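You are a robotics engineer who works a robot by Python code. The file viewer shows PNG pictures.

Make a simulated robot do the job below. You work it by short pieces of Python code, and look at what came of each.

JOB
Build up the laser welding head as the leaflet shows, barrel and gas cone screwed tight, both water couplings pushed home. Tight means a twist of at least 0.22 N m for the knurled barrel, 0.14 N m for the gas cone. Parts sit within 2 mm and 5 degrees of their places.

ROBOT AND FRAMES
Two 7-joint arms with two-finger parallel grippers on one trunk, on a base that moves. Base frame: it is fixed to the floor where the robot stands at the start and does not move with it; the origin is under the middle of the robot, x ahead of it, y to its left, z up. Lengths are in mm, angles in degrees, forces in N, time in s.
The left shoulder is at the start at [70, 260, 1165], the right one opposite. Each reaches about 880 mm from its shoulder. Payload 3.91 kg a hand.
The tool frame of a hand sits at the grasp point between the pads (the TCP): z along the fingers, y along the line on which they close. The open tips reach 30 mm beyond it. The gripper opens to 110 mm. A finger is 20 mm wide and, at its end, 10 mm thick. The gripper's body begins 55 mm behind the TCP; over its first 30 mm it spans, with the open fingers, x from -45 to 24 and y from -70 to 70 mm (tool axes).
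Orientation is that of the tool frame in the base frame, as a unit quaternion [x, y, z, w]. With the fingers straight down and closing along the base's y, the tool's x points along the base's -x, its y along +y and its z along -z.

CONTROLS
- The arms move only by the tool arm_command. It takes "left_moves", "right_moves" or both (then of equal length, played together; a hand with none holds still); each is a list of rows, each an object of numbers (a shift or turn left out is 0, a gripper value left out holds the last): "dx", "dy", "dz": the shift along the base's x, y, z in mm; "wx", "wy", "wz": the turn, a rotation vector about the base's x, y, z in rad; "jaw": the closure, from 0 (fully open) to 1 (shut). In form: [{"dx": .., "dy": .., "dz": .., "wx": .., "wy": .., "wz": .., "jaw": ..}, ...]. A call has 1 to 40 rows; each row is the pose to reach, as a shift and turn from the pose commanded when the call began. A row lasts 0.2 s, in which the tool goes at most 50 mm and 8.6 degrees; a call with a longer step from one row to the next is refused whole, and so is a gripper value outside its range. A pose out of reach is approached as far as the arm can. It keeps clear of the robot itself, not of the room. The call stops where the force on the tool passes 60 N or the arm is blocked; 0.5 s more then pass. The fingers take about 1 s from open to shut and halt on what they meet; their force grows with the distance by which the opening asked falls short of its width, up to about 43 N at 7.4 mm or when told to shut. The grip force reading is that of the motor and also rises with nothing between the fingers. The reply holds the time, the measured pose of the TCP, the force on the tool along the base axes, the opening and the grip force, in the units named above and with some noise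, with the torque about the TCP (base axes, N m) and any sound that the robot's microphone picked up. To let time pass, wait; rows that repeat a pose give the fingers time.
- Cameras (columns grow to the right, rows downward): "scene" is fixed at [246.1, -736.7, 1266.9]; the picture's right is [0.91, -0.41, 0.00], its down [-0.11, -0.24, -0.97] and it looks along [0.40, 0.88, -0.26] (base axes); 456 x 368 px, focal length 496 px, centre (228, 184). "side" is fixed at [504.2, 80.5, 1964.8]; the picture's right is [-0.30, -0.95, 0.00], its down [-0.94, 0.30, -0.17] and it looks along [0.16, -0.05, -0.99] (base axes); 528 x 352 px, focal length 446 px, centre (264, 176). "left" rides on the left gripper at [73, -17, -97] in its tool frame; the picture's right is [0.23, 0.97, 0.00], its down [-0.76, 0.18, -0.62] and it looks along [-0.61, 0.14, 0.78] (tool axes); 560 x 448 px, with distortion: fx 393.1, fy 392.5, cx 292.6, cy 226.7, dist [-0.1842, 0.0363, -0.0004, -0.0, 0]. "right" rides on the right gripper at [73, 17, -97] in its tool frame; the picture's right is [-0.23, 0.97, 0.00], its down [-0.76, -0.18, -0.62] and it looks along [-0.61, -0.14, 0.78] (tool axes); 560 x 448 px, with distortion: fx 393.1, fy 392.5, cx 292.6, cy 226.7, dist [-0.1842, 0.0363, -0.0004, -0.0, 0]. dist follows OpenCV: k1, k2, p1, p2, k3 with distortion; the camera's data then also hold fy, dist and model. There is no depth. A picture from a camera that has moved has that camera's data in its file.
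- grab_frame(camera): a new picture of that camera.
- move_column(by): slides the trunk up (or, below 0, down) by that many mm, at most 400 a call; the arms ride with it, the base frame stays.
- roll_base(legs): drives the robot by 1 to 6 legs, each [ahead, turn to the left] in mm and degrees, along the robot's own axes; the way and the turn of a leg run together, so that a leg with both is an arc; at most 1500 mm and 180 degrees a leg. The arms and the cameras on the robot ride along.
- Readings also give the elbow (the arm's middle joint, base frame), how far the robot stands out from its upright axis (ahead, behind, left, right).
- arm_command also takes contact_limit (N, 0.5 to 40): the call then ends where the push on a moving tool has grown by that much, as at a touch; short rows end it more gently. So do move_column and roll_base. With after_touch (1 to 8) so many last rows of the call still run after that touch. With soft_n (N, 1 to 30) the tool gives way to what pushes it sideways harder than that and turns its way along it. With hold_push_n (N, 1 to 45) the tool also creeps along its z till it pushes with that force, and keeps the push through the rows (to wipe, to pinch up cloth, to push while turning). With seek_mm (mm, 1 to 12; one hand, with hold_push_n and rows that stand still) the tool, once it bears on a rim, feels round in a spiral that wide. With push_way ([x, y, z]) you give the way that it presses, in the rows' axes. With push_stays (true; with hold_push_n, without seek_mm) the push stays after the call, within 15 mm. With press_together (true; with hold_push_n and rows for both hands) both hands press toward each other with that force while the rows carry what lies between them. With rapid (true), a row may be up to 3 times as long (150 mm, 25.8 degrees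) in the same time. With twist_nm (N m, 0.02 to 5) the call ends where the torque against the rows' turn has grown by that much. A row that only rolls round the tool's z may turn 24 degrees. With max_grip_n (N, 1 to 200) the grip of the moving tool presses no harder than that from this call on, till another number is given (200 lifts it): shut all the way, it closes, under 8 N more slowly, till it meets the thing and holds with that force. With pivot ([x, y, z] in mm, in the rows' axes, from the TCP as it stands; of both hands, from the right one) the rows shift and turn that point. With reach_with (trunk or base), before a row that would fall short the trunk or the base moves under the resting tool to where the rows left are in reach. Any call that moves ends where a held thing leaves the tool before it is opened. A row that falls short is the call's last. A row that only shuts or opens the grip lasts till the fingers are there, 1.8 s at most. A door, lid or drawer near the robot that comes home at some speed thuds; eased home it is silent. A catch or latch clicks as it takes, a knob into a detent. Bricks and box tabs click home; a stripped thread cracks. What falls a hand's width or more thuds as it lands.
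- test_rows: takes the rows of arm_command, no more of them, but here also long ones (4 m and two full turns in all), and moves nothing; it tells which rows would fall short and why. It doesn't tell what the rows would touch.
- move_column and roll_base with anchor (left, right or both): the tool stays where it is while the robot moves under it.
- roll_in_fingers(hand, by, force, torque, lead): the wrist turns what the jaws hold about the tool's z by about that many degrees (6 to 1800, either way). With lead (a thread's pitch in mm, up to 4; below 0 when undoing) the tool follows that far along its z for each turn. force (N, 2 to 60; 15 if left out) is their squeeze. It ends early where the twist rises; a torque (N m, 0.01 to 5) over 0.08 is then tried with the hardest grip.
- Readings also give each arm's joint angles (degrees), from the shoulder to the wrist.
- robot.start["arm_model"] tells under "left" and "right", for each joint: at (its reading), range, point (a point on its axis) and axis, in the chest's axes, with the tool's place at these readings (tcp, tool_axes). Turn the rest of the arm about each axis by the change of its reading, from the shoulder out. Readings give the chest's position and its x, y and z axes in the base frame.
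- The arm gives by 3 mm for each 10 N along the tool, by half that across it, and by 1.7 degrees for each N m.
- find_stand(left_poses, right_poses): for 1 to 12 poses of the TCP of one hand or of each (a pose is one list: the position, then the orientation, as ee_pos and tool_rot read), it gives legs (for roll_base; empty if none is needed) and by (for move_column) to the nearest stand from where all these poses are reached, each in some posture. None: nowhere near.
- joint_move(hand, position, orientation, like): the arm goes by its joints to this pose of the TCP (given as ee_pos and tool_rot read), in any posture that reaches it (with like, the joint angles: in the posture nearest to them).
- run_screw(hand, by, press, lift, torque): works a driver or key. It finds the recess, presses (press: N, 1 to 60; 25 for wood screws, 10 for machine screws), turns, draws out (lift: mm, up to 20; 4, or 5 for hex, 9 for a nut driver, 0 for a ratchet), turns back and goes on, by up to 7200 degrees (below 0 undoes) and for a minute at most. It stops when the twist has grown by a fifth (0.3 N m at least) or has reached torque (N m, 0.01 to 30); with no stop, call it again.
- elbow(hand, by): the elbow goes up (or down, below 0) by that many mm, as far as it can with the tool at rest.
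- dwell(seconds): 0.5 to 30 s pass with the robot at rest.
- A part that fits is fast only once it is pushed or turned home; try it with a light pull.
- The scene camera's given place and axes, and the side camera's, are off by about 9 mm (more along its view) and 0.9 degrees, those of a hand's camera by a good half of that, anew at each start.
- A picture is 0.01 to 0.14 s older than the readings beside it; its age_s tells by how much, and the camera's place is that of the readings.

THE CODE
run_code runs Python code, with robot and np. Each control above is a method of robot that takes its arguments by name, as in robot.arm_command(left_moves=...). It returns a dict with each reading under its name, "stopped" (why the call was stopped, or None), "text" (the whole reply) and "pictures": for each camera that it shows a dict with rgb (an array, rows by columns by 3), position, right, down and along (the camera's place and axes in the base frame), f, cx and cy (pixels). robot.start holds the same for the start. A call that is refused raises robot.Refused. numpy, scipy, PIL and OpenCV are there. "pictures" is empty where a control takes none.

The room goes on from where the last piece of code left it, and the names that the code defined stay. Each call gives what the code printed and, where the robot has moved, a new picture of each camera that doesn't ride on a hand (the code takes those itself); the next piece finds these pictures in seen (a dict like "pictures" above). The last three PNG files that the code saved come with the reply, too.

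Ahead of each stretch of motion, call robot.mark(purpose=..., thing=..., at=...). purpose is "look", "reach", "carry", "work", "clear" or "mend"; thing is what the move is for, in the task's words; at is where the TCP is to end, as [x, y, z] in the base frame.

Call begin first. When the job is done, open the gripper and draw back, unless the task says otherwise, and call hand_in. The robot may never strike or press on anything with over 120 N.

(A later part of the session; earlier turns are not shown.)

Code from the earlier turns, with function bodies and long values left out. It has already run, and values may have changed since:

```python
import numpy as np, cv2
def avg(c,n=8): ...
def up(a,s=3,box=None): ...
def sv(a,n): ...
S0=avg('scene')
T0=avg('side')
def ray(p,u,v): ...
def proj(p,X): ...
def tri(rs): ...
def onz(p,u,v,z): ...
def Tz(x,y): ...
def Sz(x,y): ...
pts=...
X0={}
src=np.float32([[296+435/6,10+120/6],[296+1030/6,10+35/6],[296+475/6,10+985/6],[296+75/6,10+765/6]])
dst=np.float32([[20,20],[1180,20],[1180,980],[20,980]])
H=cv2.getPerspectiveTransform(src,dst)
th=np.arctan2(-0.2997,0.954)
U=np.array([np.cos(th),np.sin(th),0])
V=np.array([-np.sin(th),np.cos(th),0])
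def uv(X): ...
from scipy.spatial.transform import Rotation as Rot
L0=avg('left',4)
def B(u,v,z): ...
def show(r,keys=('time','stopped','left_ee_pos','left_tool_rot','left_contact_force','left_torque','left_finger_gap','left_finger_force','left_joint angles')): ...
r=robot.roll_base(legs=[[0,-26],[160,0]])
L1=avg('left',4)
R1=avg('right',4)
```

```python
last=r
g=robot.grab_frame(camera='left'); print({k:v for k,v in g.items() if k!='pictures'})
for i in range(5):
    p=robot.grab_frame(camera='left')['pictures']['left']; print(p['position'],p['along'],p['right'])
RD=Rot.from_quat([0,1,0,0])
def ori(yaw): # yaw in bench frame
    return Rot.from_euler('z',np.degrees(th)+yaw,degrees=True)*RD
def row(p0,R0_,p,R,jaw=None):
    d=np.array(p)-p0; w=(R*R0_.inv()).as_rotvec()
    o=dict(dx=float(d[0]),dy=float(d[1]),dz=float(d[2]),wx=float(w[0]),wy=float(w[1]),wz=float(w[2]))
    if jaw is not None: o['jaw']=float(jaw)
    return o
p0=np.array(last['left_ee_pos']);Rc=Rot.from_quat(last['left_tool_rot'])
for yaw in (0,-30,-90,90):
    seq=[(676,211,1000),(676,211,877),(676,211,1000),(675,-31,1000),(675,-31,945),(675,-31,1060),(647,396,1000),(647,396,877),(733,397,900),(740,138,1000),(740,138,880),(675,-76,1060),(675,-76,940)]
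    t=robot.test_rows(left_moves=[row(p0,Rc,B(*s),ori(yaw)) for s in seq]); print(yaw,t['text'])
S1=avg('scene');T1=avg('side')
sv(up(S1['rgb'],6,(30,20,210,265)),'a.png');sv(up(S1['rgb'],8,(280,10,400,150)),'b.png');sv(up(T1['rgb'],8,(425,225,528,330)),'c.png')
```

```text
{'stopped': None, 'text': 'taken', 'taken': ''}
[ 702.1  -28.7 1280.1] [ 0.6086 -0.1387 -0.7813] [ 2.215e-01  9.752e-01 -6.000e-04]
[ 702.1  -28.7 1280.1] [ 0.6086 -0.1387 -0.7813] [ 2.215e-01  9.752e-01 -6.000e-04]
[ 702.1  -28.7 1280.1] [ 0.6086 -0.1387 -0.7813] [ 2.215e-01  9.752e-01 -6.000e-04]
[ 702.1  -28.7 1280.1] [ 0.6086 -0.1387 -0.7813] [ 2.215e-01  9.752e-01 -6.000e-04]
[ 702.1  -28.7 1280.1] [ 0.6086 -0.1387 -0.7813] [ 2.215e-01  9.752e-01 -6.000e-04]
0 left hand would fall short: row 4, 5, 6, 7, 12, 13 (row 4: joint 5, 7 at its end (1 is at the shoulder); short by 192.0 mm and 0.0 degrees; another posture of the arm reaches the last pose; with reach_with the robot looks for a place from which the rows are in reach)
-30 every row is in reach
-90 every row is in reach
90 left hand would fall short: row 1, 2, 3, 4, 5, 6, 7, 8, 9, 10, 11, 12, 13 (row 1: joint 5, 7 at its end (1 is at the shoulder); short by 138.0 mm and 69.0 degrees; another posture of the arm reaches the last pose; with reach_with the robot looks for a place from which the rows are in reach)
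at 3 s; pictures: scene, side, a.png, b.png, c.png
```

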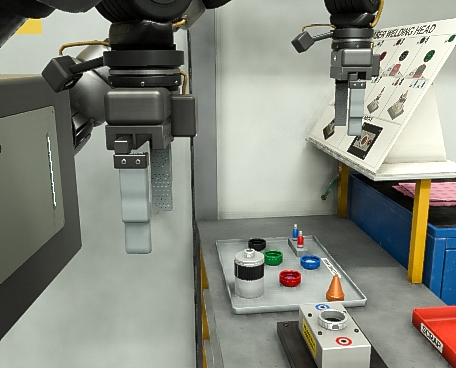

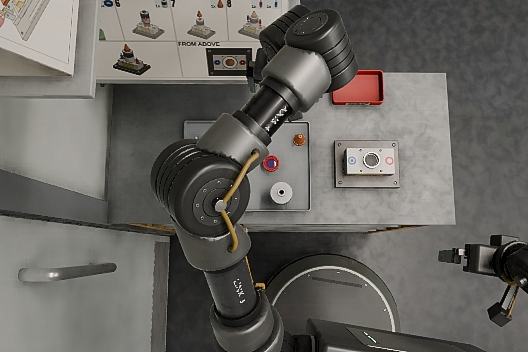

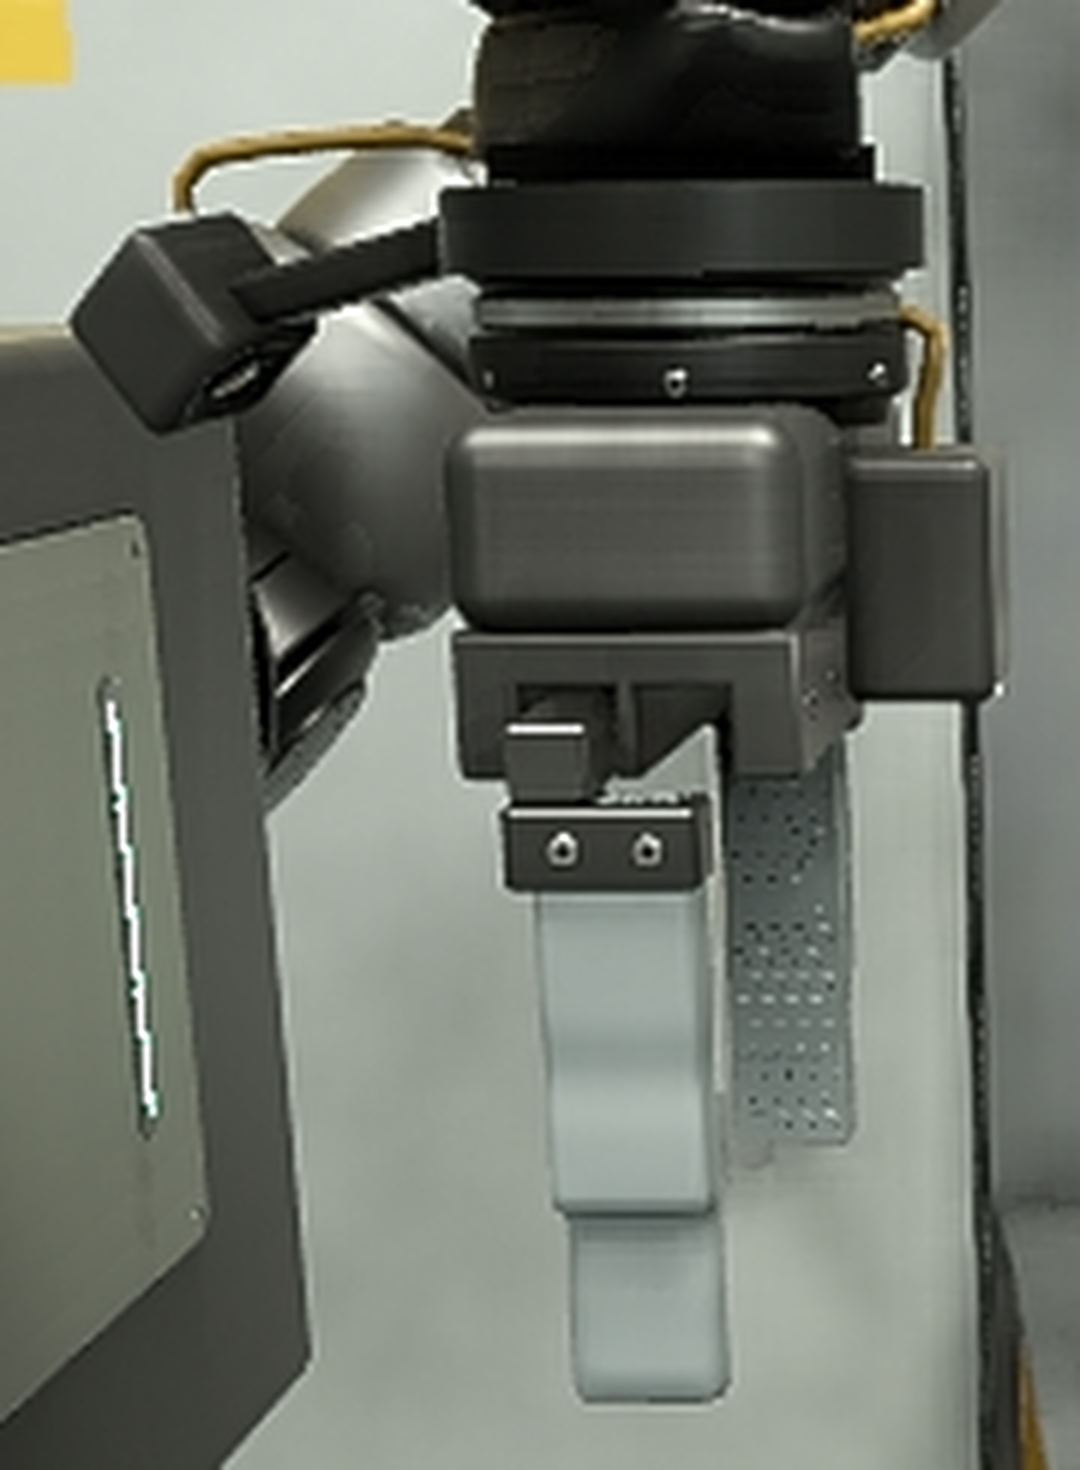

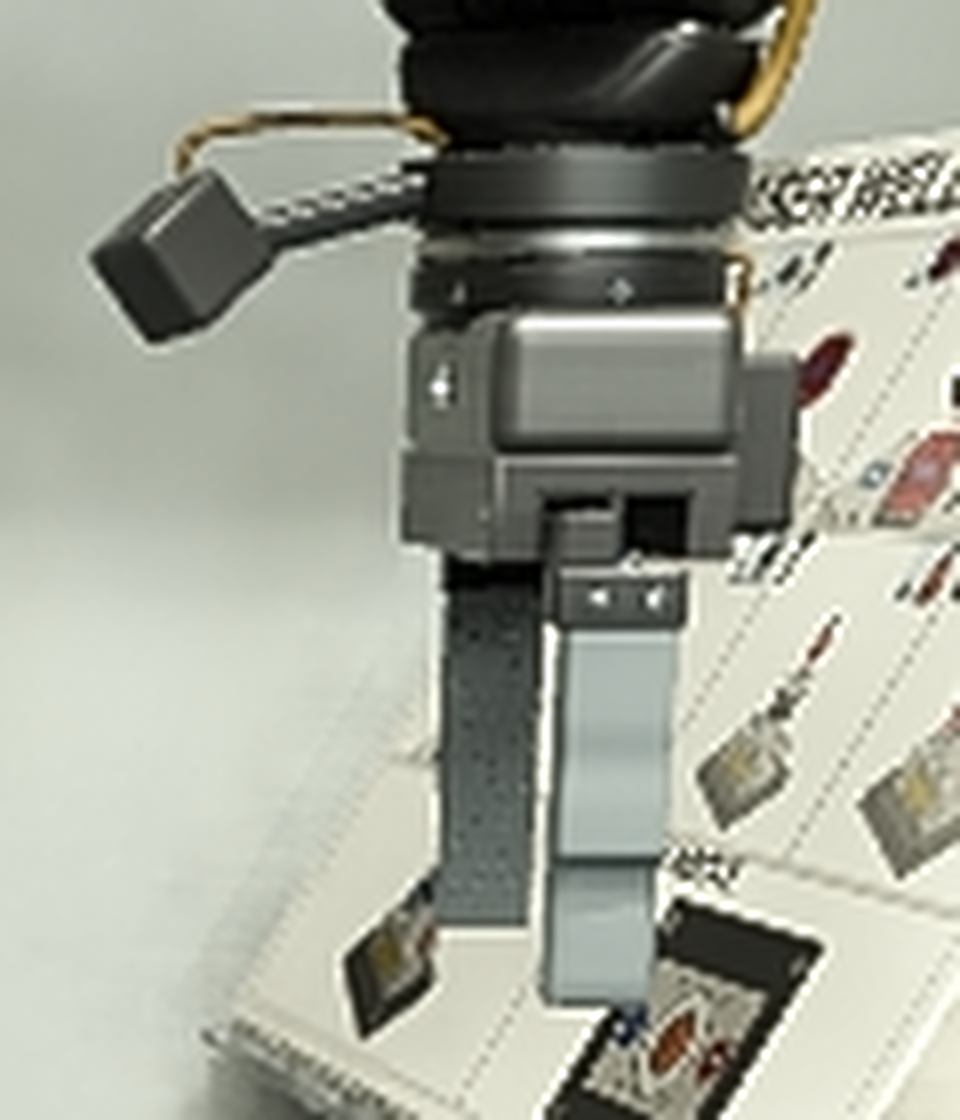

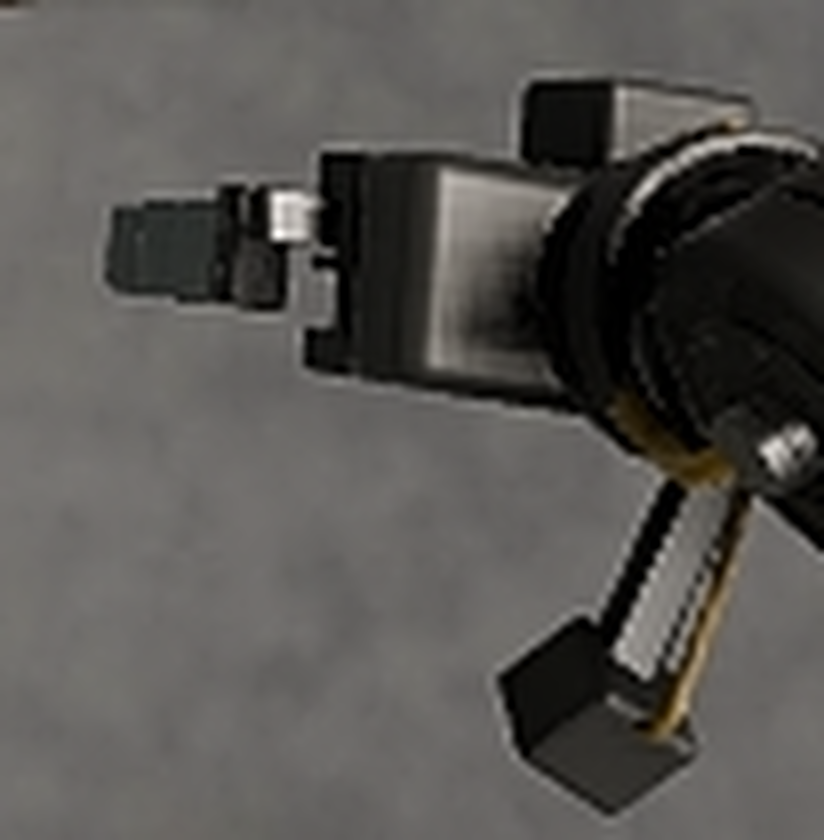

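```python
def toolcam(p,pos,q):
    R=Rot.from_quat(q).as_matrix()
    o=dict(p); o['position']=R.T@(p['position']-np.array(pos))
    for k in('right','down','along'): o[k]=R.T@p[k]
    return o
c0=toolcam(L0,robot.start['left_ee_pos'],robot.start['left_tool_rot']); c1=toolcam(L1,last['left_ee_pos'],last['left_tool_rot'])
for c in(c0,c1): print([c[k].round(4) for k in('position','right','down','along')])
def draw(p,polys,s=4,box=None,col=(255,0,255),img=None):
    box=box or (0,0,p['rgb'].shape[1],p['rgb'].shape[0])
    im=up(p['rgb'],s,box).copy() if img is None else img
    for P_ in polys:
        q=(proj(p,np.array(P_,float))-np.array(box[:2])+.5)*s-.5
        if len(q)==1: cv2.circle(im,tuple(int(x) for x in q[0].round()),2,col,-1)
        else: cv2.polylines(im,[(q*16).round().astype(np.int32)],False,col,1,cv2.LINE_AA,4)
    return im
def seg(*P_,n=12):
    return np.vstack([np.linspace(P_[i],P_[i+1],n) for i in range(len(P_)-1)])
def fingers(gap):
    o=[]
    for s in(-1,1):
        y=s*gap/2
        o.append(seg([10,y,-45],[10,y,30],[-10,y,30],[-10,y,-45]))
        o.append(seg([10,y,30],[10,y+s*10,30],[10,y+s*10,10]))
    return o
cm=dict(c1); cm['rgb']=((L0['rgb'].astype(int)+L1['rgb'])//2).astype(np.uint8)
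sv(draw(cm,fingers(110),6,(0,100,170,290)),'a.png'); sv(draw(cm,fingers(110),6,(370,160,560,360)),'b.png')
def W(polys,pos,q):
    R=Rot.from_quat(q); return [R.apply(np.array(P_,float))+np.array(pos) for P_ in polys]
im=draw(S1,W(fingers(110),last['left_ee_pos'],last['left_tool_rot'])+W(fingers(110),last['right_ee_pos'],last['right_tool_rot']),5,(100,70,380,270)); sv(im,'c.png')
```

```text
[array([ 71.0339, -15.2578, -98.4422]), array([2.250e-01, 9.744e-01, 5.000e-04]), array([-0.7629,  0.1765, -0.622 ]), array([-0.6061,  0.1396,  0.783 ])]
[array([ 72.7271, -14.6867, -99.5   ]), array([2.287e-01, 9.735e-01, 6.000e-04]), array([-0.7605,  0.1791, -0.6242]), array([-0.6078,  0.1423,  0.7813])]
at 3 s; pictures: a.png, b.png, c.png
```

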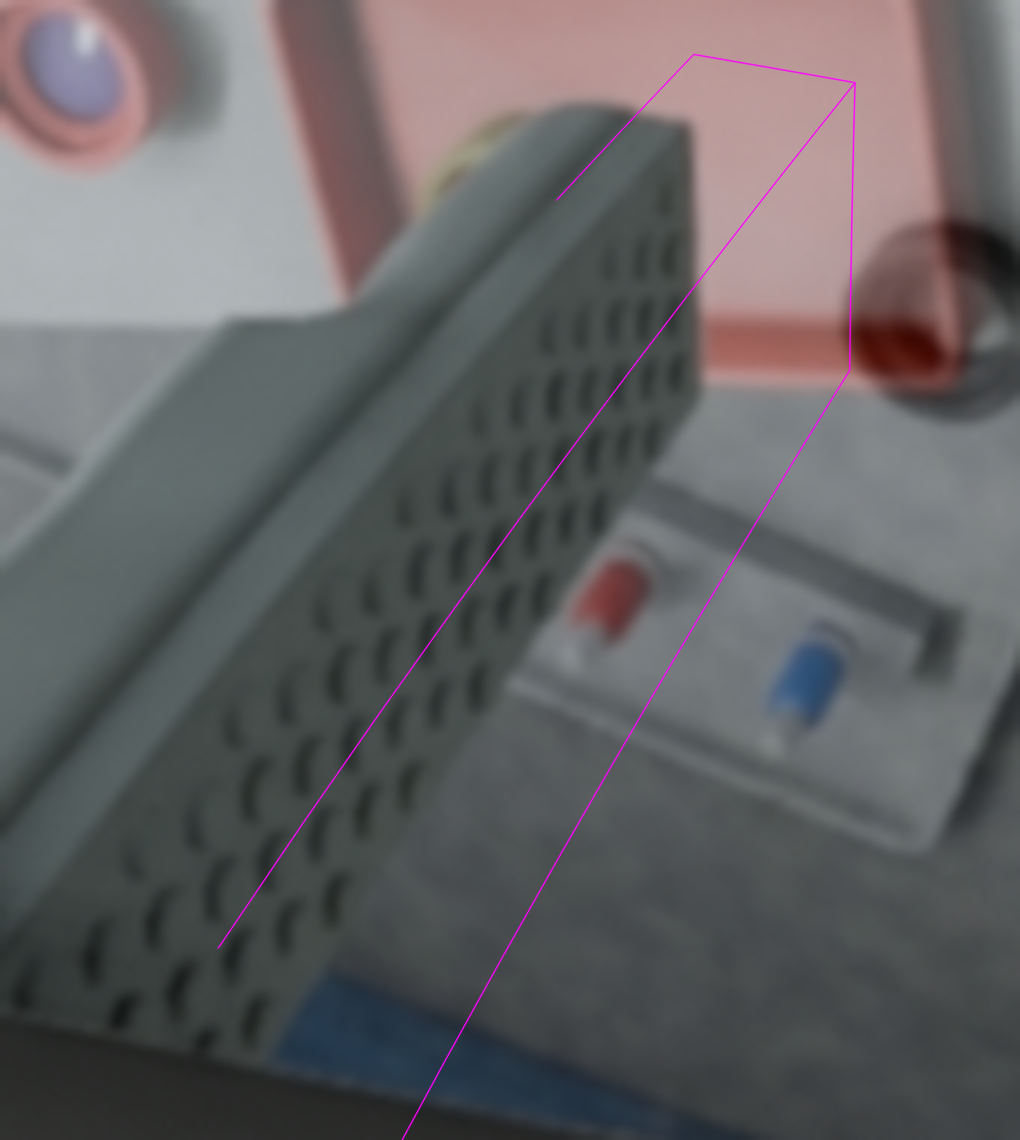

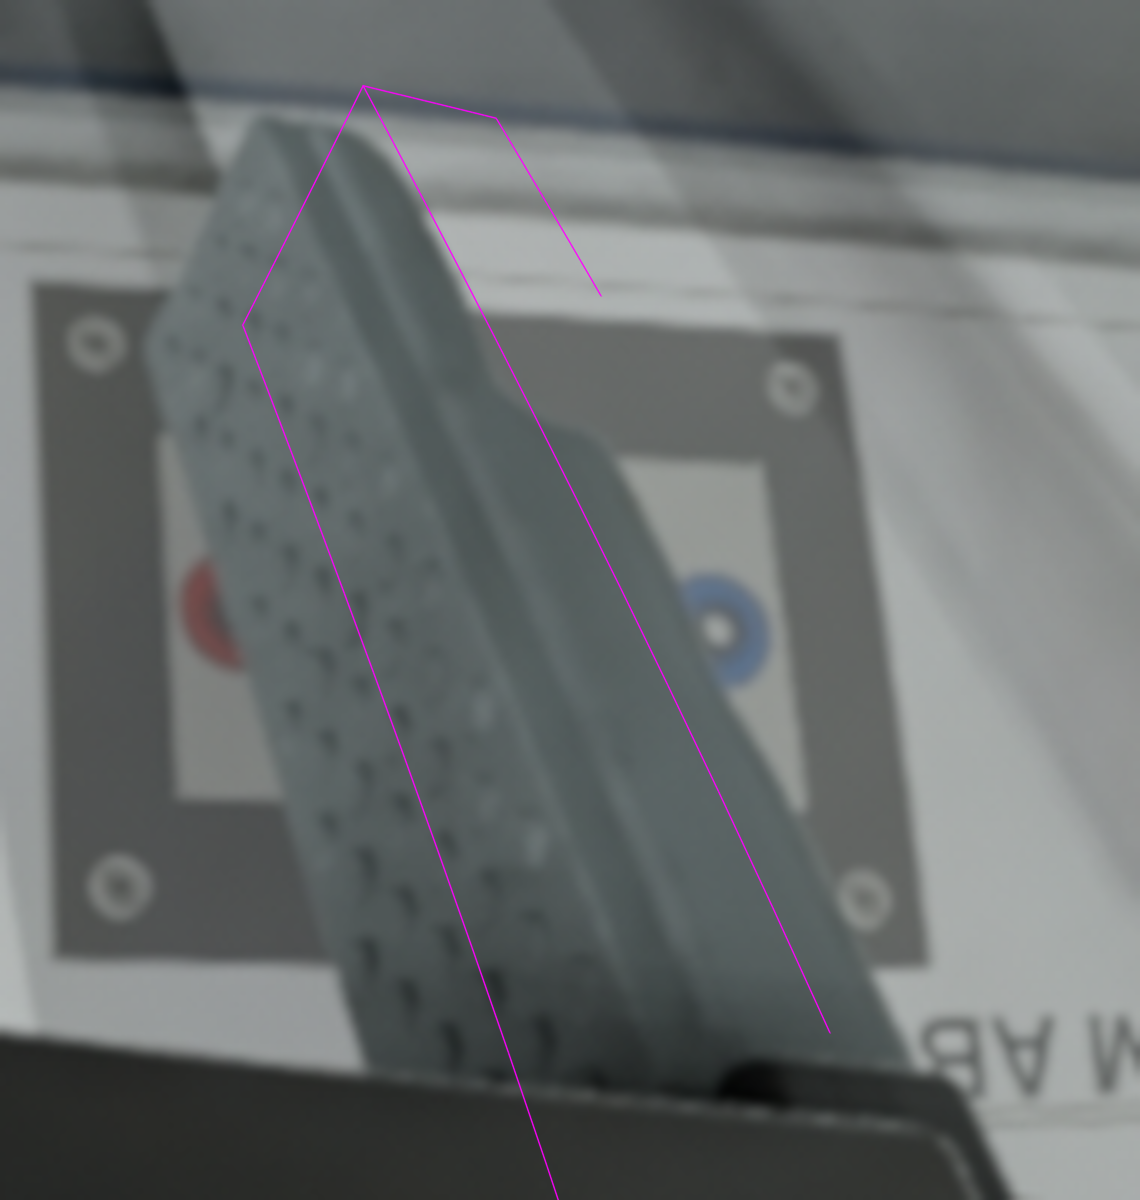

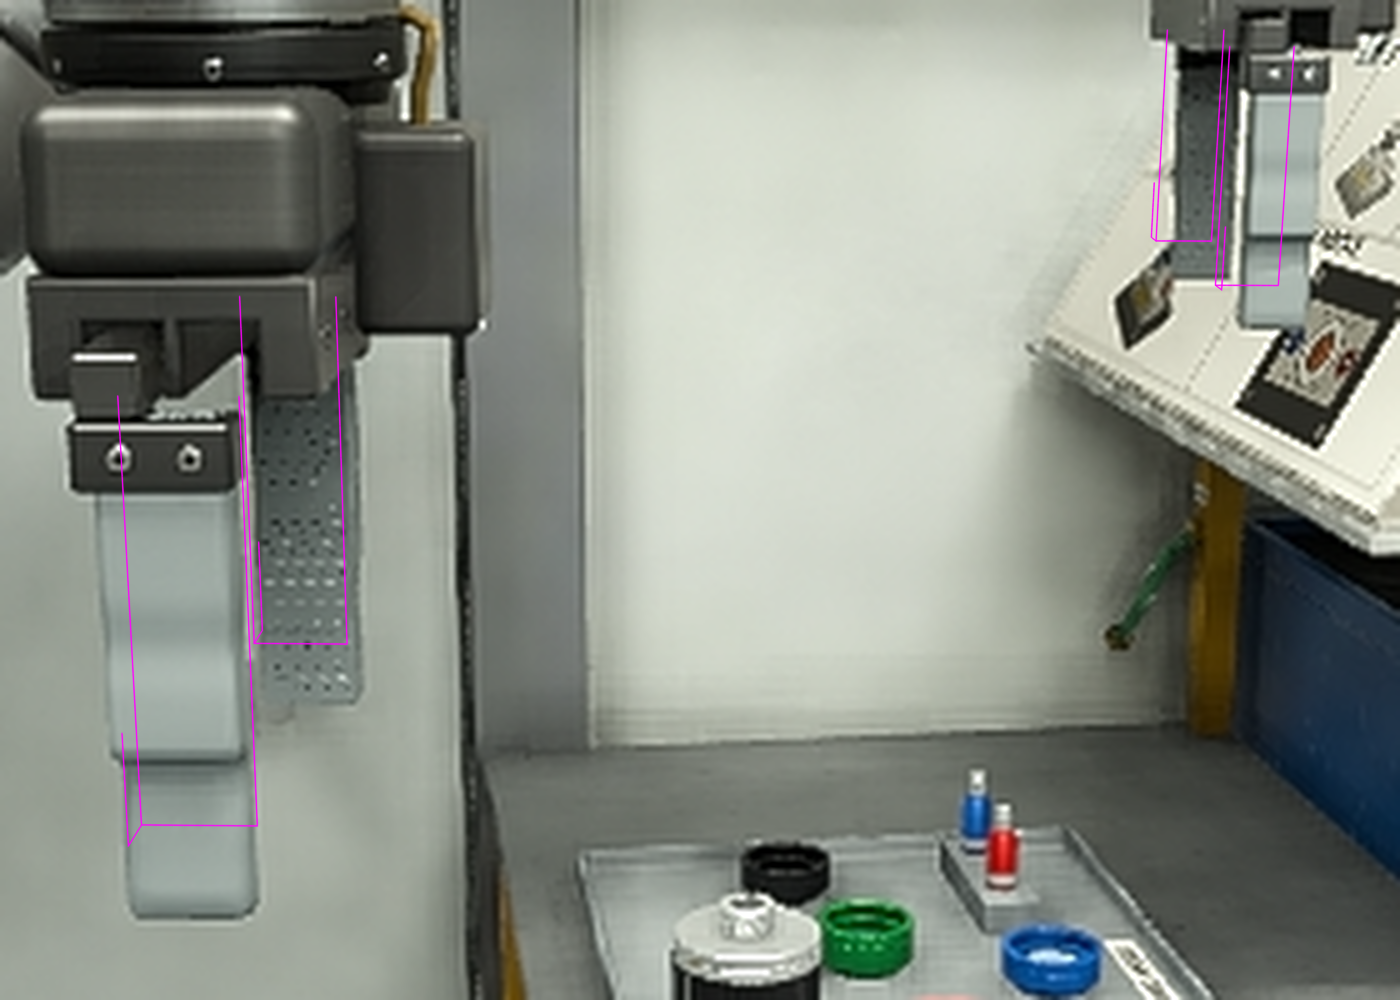

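```python
print(L1['position'],robot.grab_frame(camera='left')['pictures']['left']['position'])
sv(up(L0['rgb'],5,(0,0,240,260)),'a.png'); sv(up(L1['rgb'],4,(190,0,560,190)),'b.png'); sv(up(S0['rgb'],6,(20,60,200,220)),'c.png')
```

```text
[ 702.1  -28.7 1280.1] [ 702.1  -28.7 1280.1]
at 3 s; pictures: a.png, b.png, c.png
```

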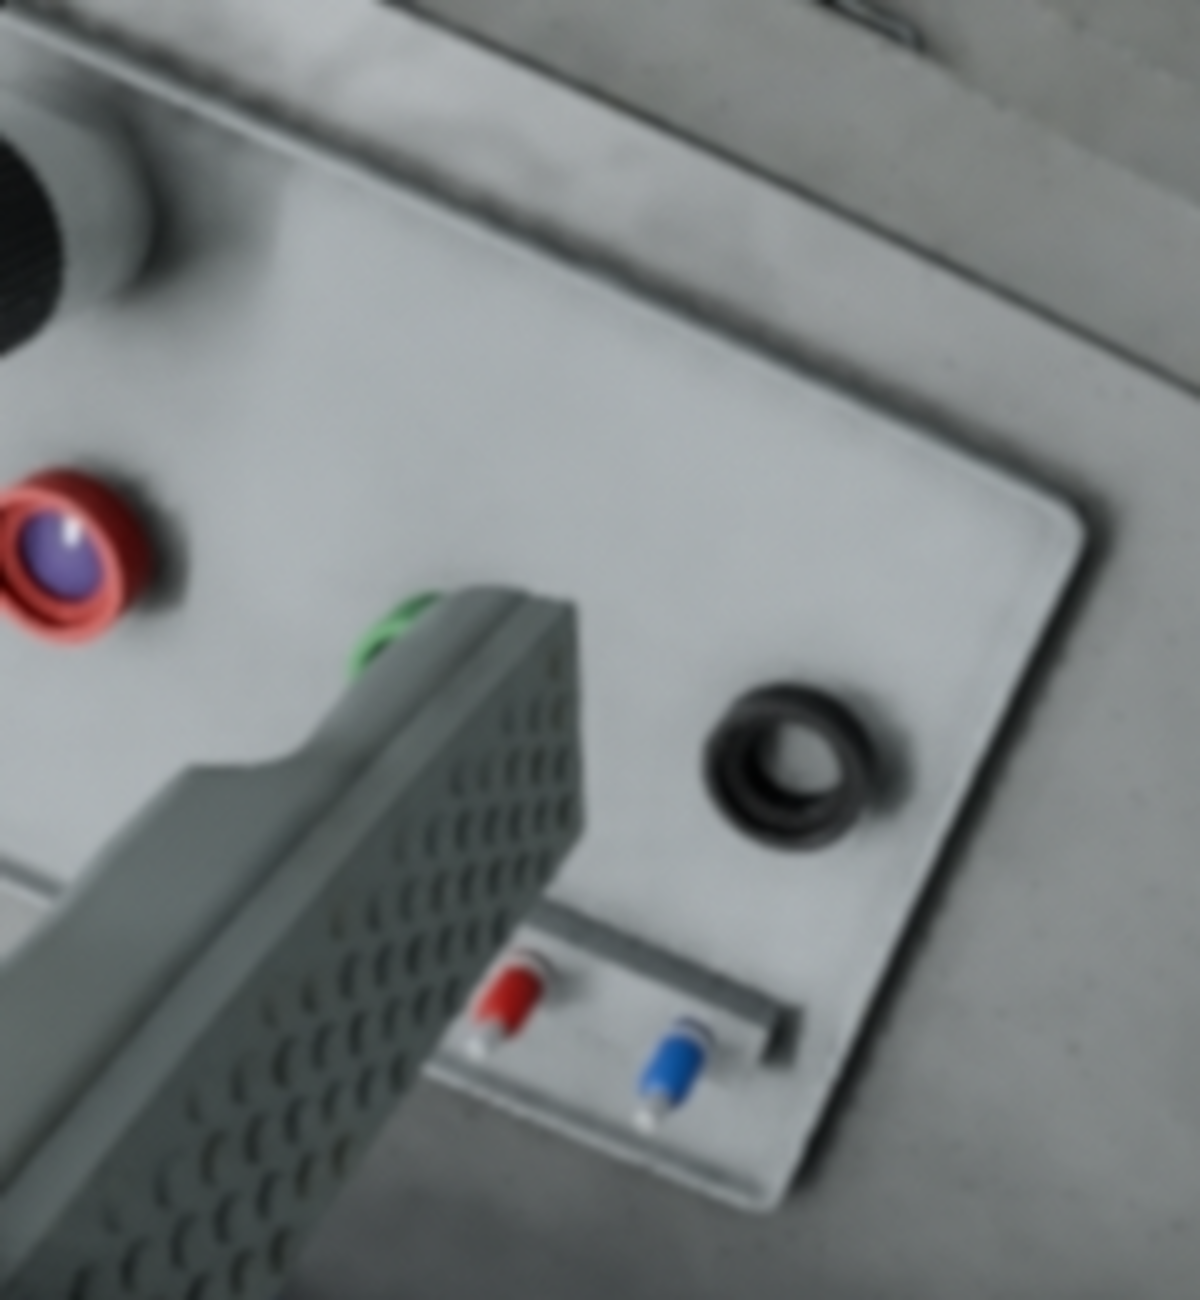

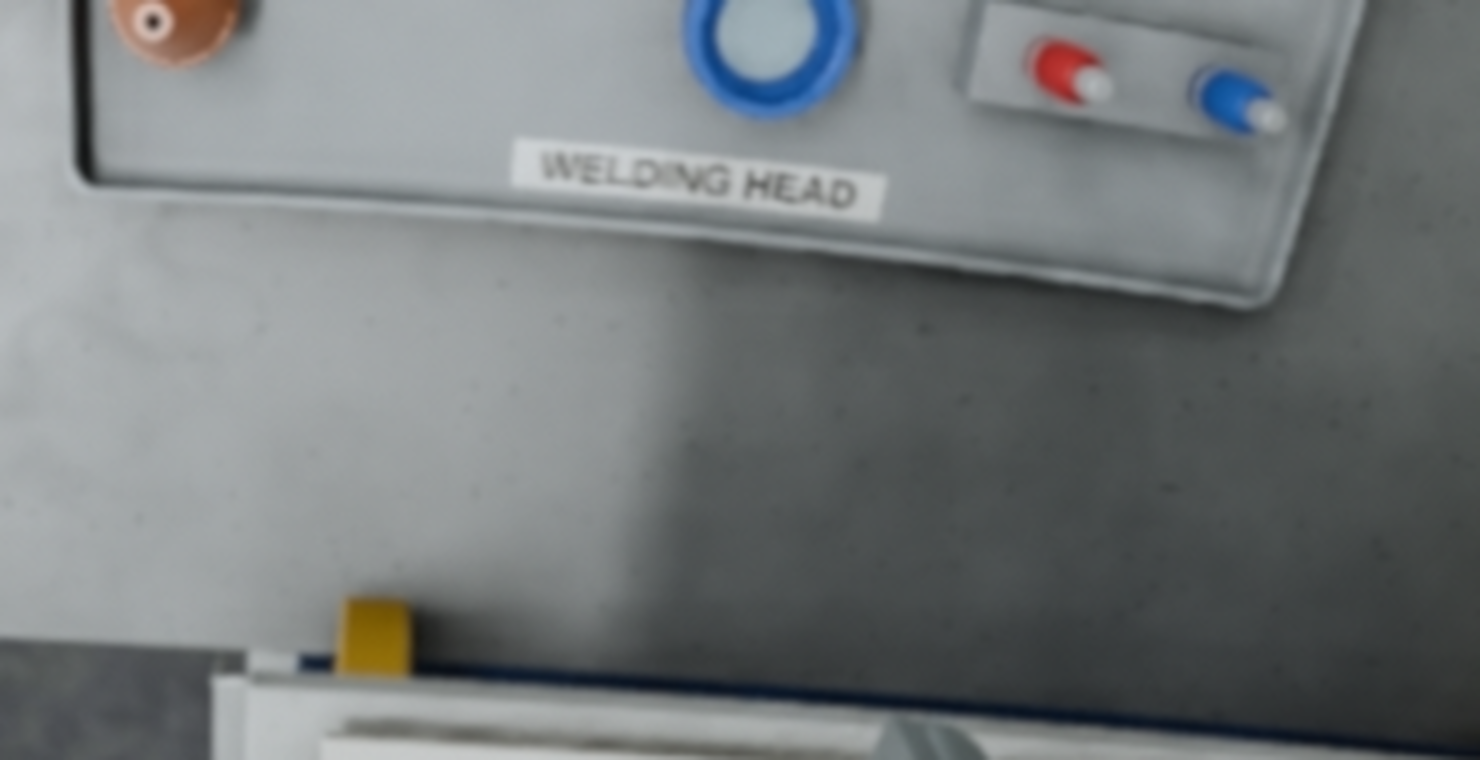

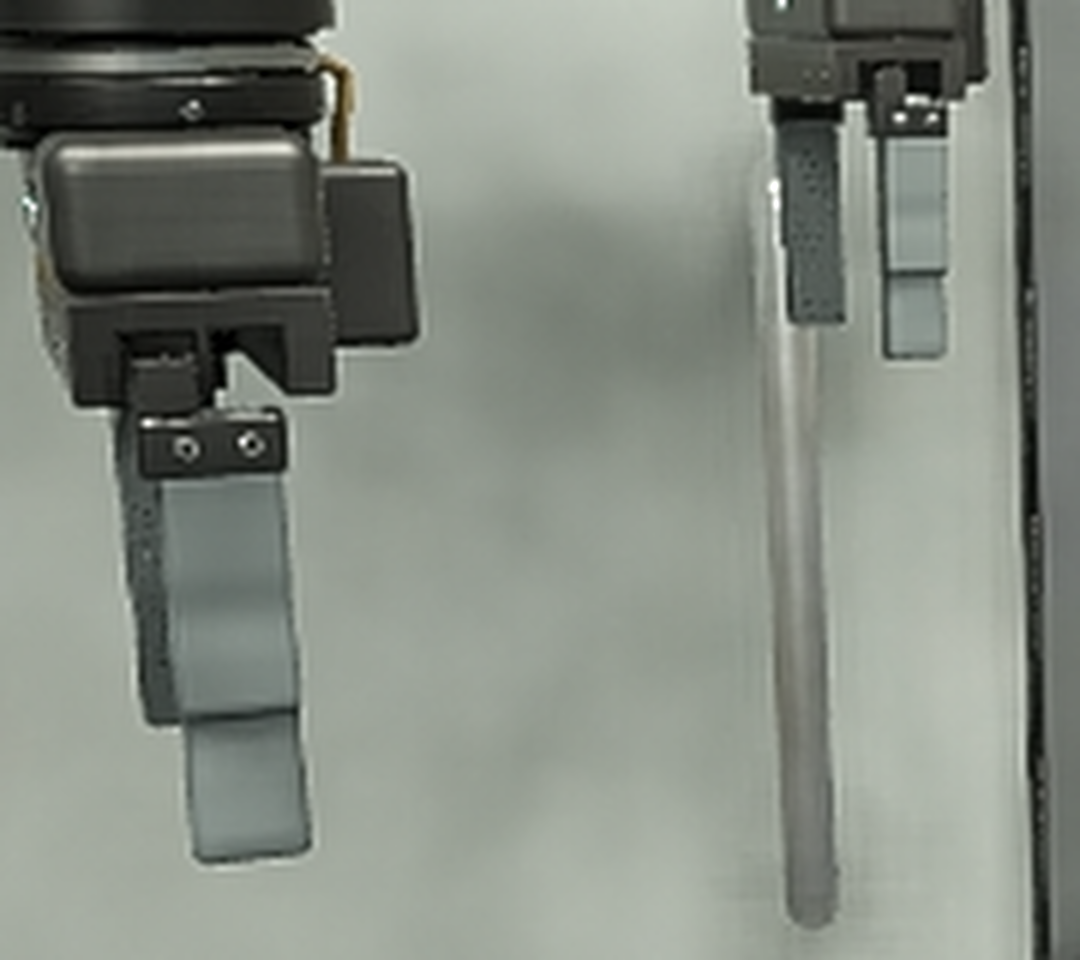

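```python
from scipy.optimize import least_squares
def Z(x,y,s,o): return (o[0]+(x+.5)/s-.5,o[1]+(y+.5)/s-.5)
MP=np.array([73.,-17,-97]); MR=Rot.from_matrix(np.c_[(c0['right']+c1['right'])/2,(c0['down']+c1['down'])/2,(c0['along']+c1['along'])/2])
def camR(p): return Rot.from_matrix(np.c_[p['right'],p['down'],p['along']])
def mk(p,pos,R):
    o=dict(p);M=R.as_matrix();o['position']=pos;o['right']=M[:,0];o['down']=M[:,1];o['along']=M[:,2];return o
def toolpose(p,rd):
    Rc_=camR(p)*MR.inv(); pc=p['position']-Rc_.apply(MP)
    Re=Rot.from_quat(rd['left_tool_rot']); pe=np.array(rd['left_ee_pos'])
    return (pc+pe)/2,Rot.concatenate([Rc_,Re]).mean()
HP={'L0':(L0,)+toolpose(L0,robot.start),'L1':(L1,)+toolpose(L1,last)}
OBS=[]  # (view,name or xyz,(u,v),sigma)
for k,(t,s) in pts.items():
    sg=1.0 if k.startswith(('tray','plate')) else .5
    OBS+= [('side',k,Tz(*t),sg),('scene',k,Sz(*s),sg)]
OBS+=[('side','tray4',Tz(72,56),1),('scene','tray4',Sz(647,153),1)]
for k,q in {'red':(50,562),'black':(783,775),'cblue':(647,1118),'ccred':(480,1043),'tray3':(1080,520),'tray4':(766,1206)}.items(): OBS.append(('L0',k,Z(*q,5,(0,0)),1.5))
for k,q in {'conetip':(152,21),'blue':(771,32),'cblue':(1270,118),'ccred':(1097,87),'tray2':(82,186),'tray4':(1266,303)}.items(): OBS.append(('L1',k,Z(*q,4,(190,0)),1.2))
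FO=[((10,-55,30),Z(690,125,6,(0,100))),((-10,-55,30),Z(702,400,6,(0,100))),((10,55,30),Z(262,113,6,(370,160))),((-10,55,30),Z(143,340,6,(370,160)))]
for X,q in FO: OBS.append(('tool',np.array(X,float),q,1.0))
def tw(rd,h,X): return Rot.from_quat(rd[h+'_tool_rot']).apply(X)+np.array(rd[h+'_ee_pos'])
st=robot.start
OBS+=[('scene',tw(st,'left',[0,55,30]),Z(819,323,6,(20,60)),.7),('scene',tw(st,'left',[0,-63,30]),Z(916,358,6,(20,60)),.7),('scene',tw(st,'right',[0,-63,30]),Z(254,859,6,(20,60)),1),
 ('scene',tw(last,'left',[0,55,30]),Z(478,925,8,(280,10)),.7),('scene',tw(last,'left',[0,-63,30]),Z(600,1003,8,(280,10)),.7),('scene',tw(last,'right',[0,-63,30]),Z(652,1400,6,(30,20)),1),('scene',tw(last,'right',[0,55,30]),Z(792,1144,6,(30,20)),1)]
CAL={}
def cams(x):
    o={}
    for i,(n,p) in enumerate((('scene',S0),('side',T0))):
        o[n]=mk(p,p['position']+x[6*i:6*i+3],camR(p)*Rot.from_rotvec(np.radians(x[6*i+3:6*i+6])))
    mp=MP+x[12:15]; mr=MR*Rot.from_rotvec(np.radians(x[15:18]))
    o['tool']=mk(L0,mp,mr)
    for i,(n,(p,pos,R)) in enumerate(HP.items()):
        e=x[18+6*i:24+6*i]; R2=Rot.from_rotvec(np.radians(e[3:]))*R
        o[n]=mk(p,pos+e[:3]+R2.apply(mp),R2*mr)
    return o
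def BA(verbose=True):
    names=sorted({o[1] for o in OBS if isinstance(o[1],str)})
    nc=18+6*len(HP)
    sig=np.r_[[7]*3,[.7]*3,[7]*3,[.7]*3,[5]*3,[.5]*3,([.4]*3+[.07]*3)*len(HP)]
    for n in names:
        if n not in X0: X0[n]=B(680,100,880)
    x0=np.r_[np.zeros(nc),np.concatenate([X0[n] for n in names])]
    def f(x):
        C=cams(x); Pn=dict(zip(names,x[nc:].reshape(-1,3)))
        r=[(proj(C[v],Pn[n] if isinstance(n,str) else n)[0]-q)/s for v,n,q,s in OBS]
        return np.r_[np.concatenate(r),x[:nc]/sig]
    s=least_squares(f,x0,loss='soft_l1',f_scale=2)
    x=s.x; CAL['x']=x; CAL['C']=cams(x); CAL['P']=dict(zip(names,x[nc:].reshape(-1,3)))
    cov=np.sqrt(np.diag(np.linalg.inv(s.jac.T@s.jac)))
    if verbose:
        print('scene',x[:6].round(2),'side',x[6:12].round(2),'\nhand',x[12:18].round(2),cov[12:18].round(2))
        for i,n in enumerate(names): print(n,uv(CAL['P'][n]).round(1),cov[nc+3*i:nc+3*i+3].round(1))
        r=s.fun[:2*len(OBS)].reshape(-1,2)
        for o,e in zip(OBS,r):
            if np.abs(e).max()>1.8: print('res',o[0],o[1],(e*o[3]).round(1))
BA()
```

```text
scene [ 5.26  9.51  3.09  0.66 -0.39  0.42] side [-0.71  0.04  1.33 -0.22 -0.05 -0.32] 
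hand [ 1.23 11.03  1.87 -0.12 -0.19  0.36] [0.63 1.08 0.55 0.26 0.34 0.16]
barreltop [588.  188.7 941.1] [1.4 2.  1.4]
black [638.2 393.9 878.2] [1.7 2.2 1.8]
blue [726.  282.3 878.8] [1.6 1.9 1.8]
blueport [668.6  18.8 916.4] [1.6 1.9 1.6]
bodycorner [637.5 -81.7 914.7] [1.6 2.  1.7]
bodycorner2 [699.4 -83.9 915.7] [1.8 1.9 1.8]
cblue [723.1 394.9 912.4] [1.6 2.1 1.7]
ccred [723.3 350.9 912.2] [1.6 2.  1.7]
collar [668.3 -25.9 926.6] [1.6 1.9 1.6]
conetip [731.  140.9 907. ] [1.4 1.5 1.5]
green [655.7 310.3 883. ] [1.7 2.2 1.8]
plate [609.3  54.  876.1] [2.1 2.7 2.4]
red [667.9 212.6 880.7] [1.6 2.  1.7]
redport [668.8 -71.  916. ] [1.7 1.9 1.7]
tray1 [550.8 115.4 870.7] [2.1 2.8 2.5]
tray2 [777.2 117.2 871.5] [1.9 1.7 2.2]
tray3 [550.8 430.2 870.9] [2.  2.3 2.7]
tray4 [776.  432.2 871.6] [2.3 2.7 2.4]
at 3 s; pictures: none, as the robot has not moved
```

```python
from scipy.spatial.transform import Slerp
CMD={'p':HP['L1'][1].copy(),'R':HP['L1'][2]}
LOG=[]
def jaw(gap): return float(np.clip(1-gap/110.,0,1))
def path(wps,R1=None,step=38,rstep=7.0,blend=25,rfrac=(0,1),gap=None,gapfrac=0.0,nmin=2):
    """rows through waypoints (base frame) with rounded corners and eased ends"""
    p0,R0_=CMD['p'],CMD['R']; R1=R0_ if R1 is None else R1
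    W_=[p0]+[np.array(w,float) for w in wps]; Q=[W_[0]]
    for i in range(1,len(W_)-1):
        a,b,c=W_[i-1],W_[i],W_[i+1]
        la,lc=np.linalg.norm(a-b),np.linalg.norm(c-b)
        s=b+(a-b)/la*min(blend,la*.5); e=b+(c-b)/lc*min(blend,lc*.5)
        for t in np.linspace(0,1,9): Q.append((1-t)**2*s+2*t*(1-t)*b+t*t*e)
    Q.append(W_[-1]); Q=np.array(Q)
    L=np.r_[0,np.cumsum(np.linalg.norm(np.diff(Q,axis=0),axis=1)+1e-9)]
    w=(R1*R0_.inv()).as_rotvec(); ang=np.degrees(np.linalg.norm(w))
    for n in range(nmin,41):
        t=np.arange(n+1)/n; s=.45*t+.55*(3*t*t-2*t**3)
        fr=np.clip((s-rfrac[0])/(rfrac[1]-rfrac[0]),0,1)
        if np.diff(s).max()*L[-1]<=step and np.diff(fr).max()*ang<=rstep: break
    rows=[]
    for si,fi in zip(s[1:],fr[1:]):
        p=np.array([np.interp(si*L[-1],L,Q[:,k]) for k in range(3)])
        rows.append(row(p0,R0_,p,Rot.from_rotvec(w*fi)*R0_,jaw(gap) if gap is not None and si>=gapfrac else None))
    return rows
def brief(r):
    R=Rot.from_quat(r['left_tool_rot']); e=(R*ori(0).inv()).as_euler('xyz',degrees=True)
    print('t',r['time'],'stop',r['stopped'],'uvz',uv(np.array(r['left_ee_pos'])).round(1),'cmd',uv(CMD['p']).round(1),'rpy',e.round(1),'F(uvz)',uv(np.array(r['left_contact_force'])).round(1),'T',r['left_torque'],'gap',r['left_finger_gap'],r['left_finger_force'],'J',r['left_joint angles'])
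    std=('time','left_','right_','trunk','robot x','stands','chest')
    for l in r['text'].split('\n'):
        if not l.startswith(std): print('   >>',l)
def run(rows,**kw):
    global last
    r=robot.arm_command(left_moves=rows,**kw); last=r
    e=rows[-1]; pn=CMD['p']+np.array([e.get(k,0) for k in('dx','dy','dz')]); Rn=Rot.from_rotvec([e.get(k,0) for k in('wx','wy','wz')])*CMD['R']
    if r['stopped'] or any(k in kw for k in('hold_push_n','soft_n')):
        CMD['p']=np.array(r['left_ee_pos']); CMD['R']=Rot.from_quat(r['left_tool_rot'])
    else: CMD['p'],CMD['R']=pn,Rn
    LOG.append((CMD['p'].copy(),CMD['R'],r)); brief(r); return r
def mark(p,t,X): robot.mark(purpose=p,thing=t,at=[float(round(x,1)) for x in X])
def snap(name,n=4):
    p=avg('left',n); HP_all[name]=(p,)+toolpose(p,last); print(name,'pose',uv(HP_all[name][1]).round(1),'cam-derived',uv(p['position']-(camR(p)*MR.inv()).apply(MP)).round(1)); return p
HP_all=dict(HP)
def hc(name):
    if name in CAL['C']: return CAL['C'][name]
    p,pos,R=HP_all[name]; t=CAL['C']['tool']; return mk(p,pos+R.apply(t['position']),R*camR(t))
def circ(c,r,n=60):
    a=np.linspace(0,2*np.pi,n+1); return np.array(c)+np.c_[r*np.cos(a),r*np.sin(a),0*a]
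tgt=B(668,212.6,990)
mark('reach','red lens ring',B(668,212.6,897))
rows=path([tgt],ori(-30),gap=58)
print(len(rows),robot.test_rows(left_moves=rows)['text'])
r=run(rows)
p=snap('L2')
Pn=CAL['P']
sv(draw(hc('L2'),[circ(Pn[k],20) for k in('red','green','blue','black')]+[[Pn[k]] for k in Pn],2),'a.png')
```

```text
8 every row is in reach
t 5.3 stop None uvz [667.7 214.1 989.2] cmd [668.  212.6 990. ] rpy [  0.2  -0.1 -29.7] F(uvz) [-0.4  0.2  0.5] T [-0.04, -0.01, 0.02] gap 58.2 0.1 J [126.9, 40.3, -128.2, 117.9, -66.4, 18.1, 140.8]
   >> left joints allow a turn about the tool's z of: [310.0, -30.0]
L2 pose [668.2 214.8 989.4] cam-derived [668.6 215.5 989.6]
at 6 s; pictures: scene, side, a.png
```

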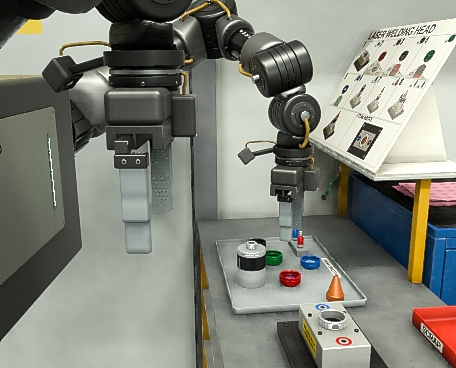

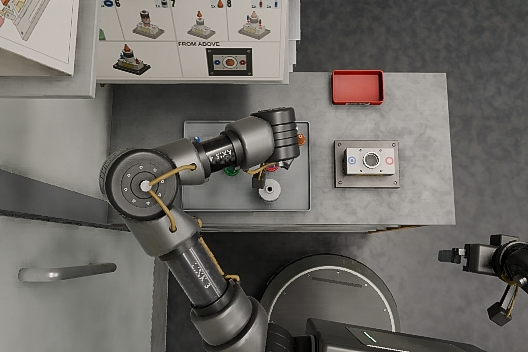

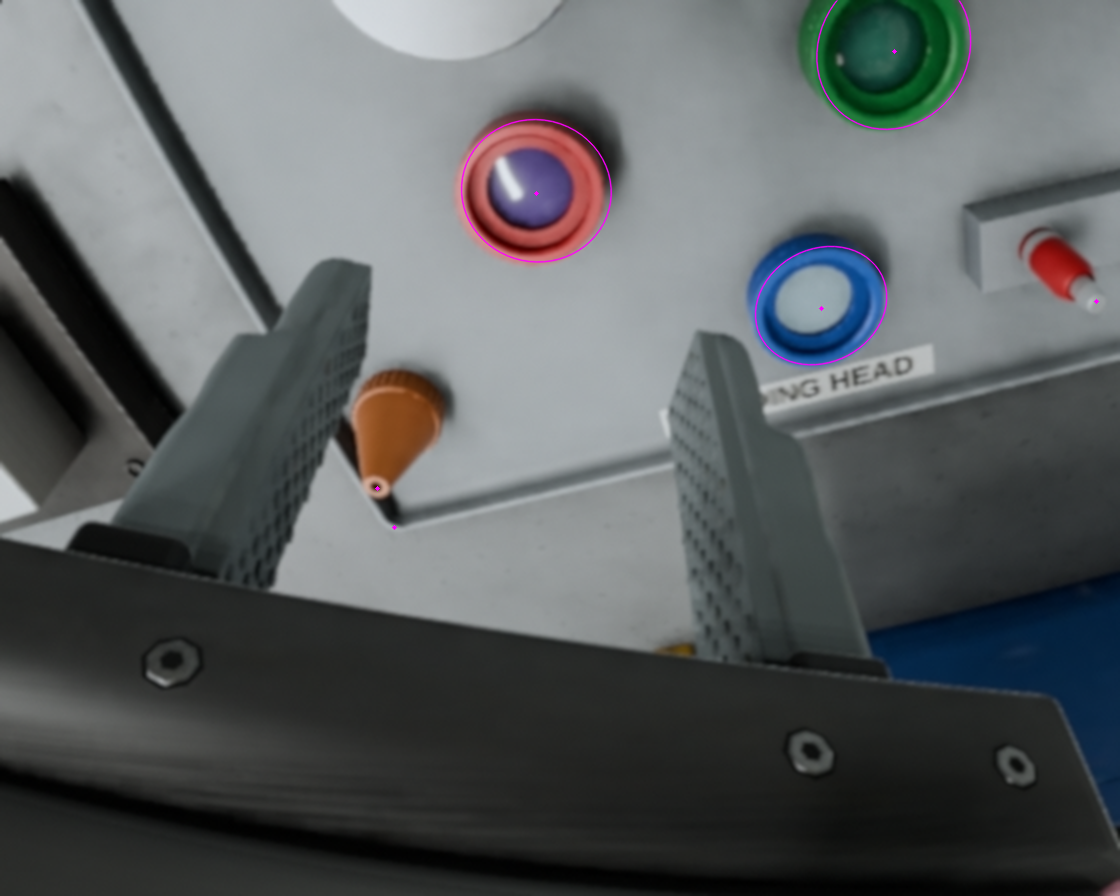

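```python
S2=avg('scene');T2=avg('side')
sv(np.vstack([up(S1['rgb'],6,(205,215,395,330)),up(S2['rgb'],6,(205,215,395,330))]),'a.png')
sv(np.vstack([up(T1['rgb'],5,(170,110,410,220)),up(T2['rgb'],5,(170,110,410,220))]),'b.png')
sv(up(p['rgb'],4,(150,0,560,280)),'c.png')
print(r['text'])
```

```text
time: 5.3
left_ee_pos: [701.2, 4.1, 989.2]
left_tool_rot: [0.4, 0.917, 0.002, 0.001]
left_contact_force: [-0.3, 0.3, 0.5]
left_torque: [-0.04, -0.01, 0.02]
left_finger_gap: 58.2
left_finger_force: 0.1
left_joint angles: [126.9, 40.3, -128.2, 117.9, -66.4, 18.1, 140.8]
left_elbow: [649.5, 226.4, 1333.1]
right_ee_pos: [367.9, -292.2, 1145.4]
right_tool_rot: [0.224, 0.974, -0.001, 0.0]
right_contact_force: [0.4, 0.3, 0.4]
right_torque: [0.01, 0.04, -0.02]
right_finger_gap: 109.9
right_finger_force: 0.1
right_joint angles: [124.9, 16.7, -68.7, 135.8, -83.7, 44.9, -141.9]
right_elbow: [321.8, -537.6, 1384.9]
left joints allow a turn about the tool's z of: [310.0, -30.0]
trunk travel left (down, up): [-675.0, 265.0]
robot x, y, heading: [145.6, -70.9, -26.1]
stands out: [518.0, 284.0, 566.0, 420.0]
chest position: [143.9, -69.9, 1163.8]
chest axes: [[0.8992, -0.4376, -0.0004], [0.4376, 0.8992, -0.0003], [0.0005, 0.0001, 1.0]]
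at 6 s; pictures: a.png, b.png, c.png
```

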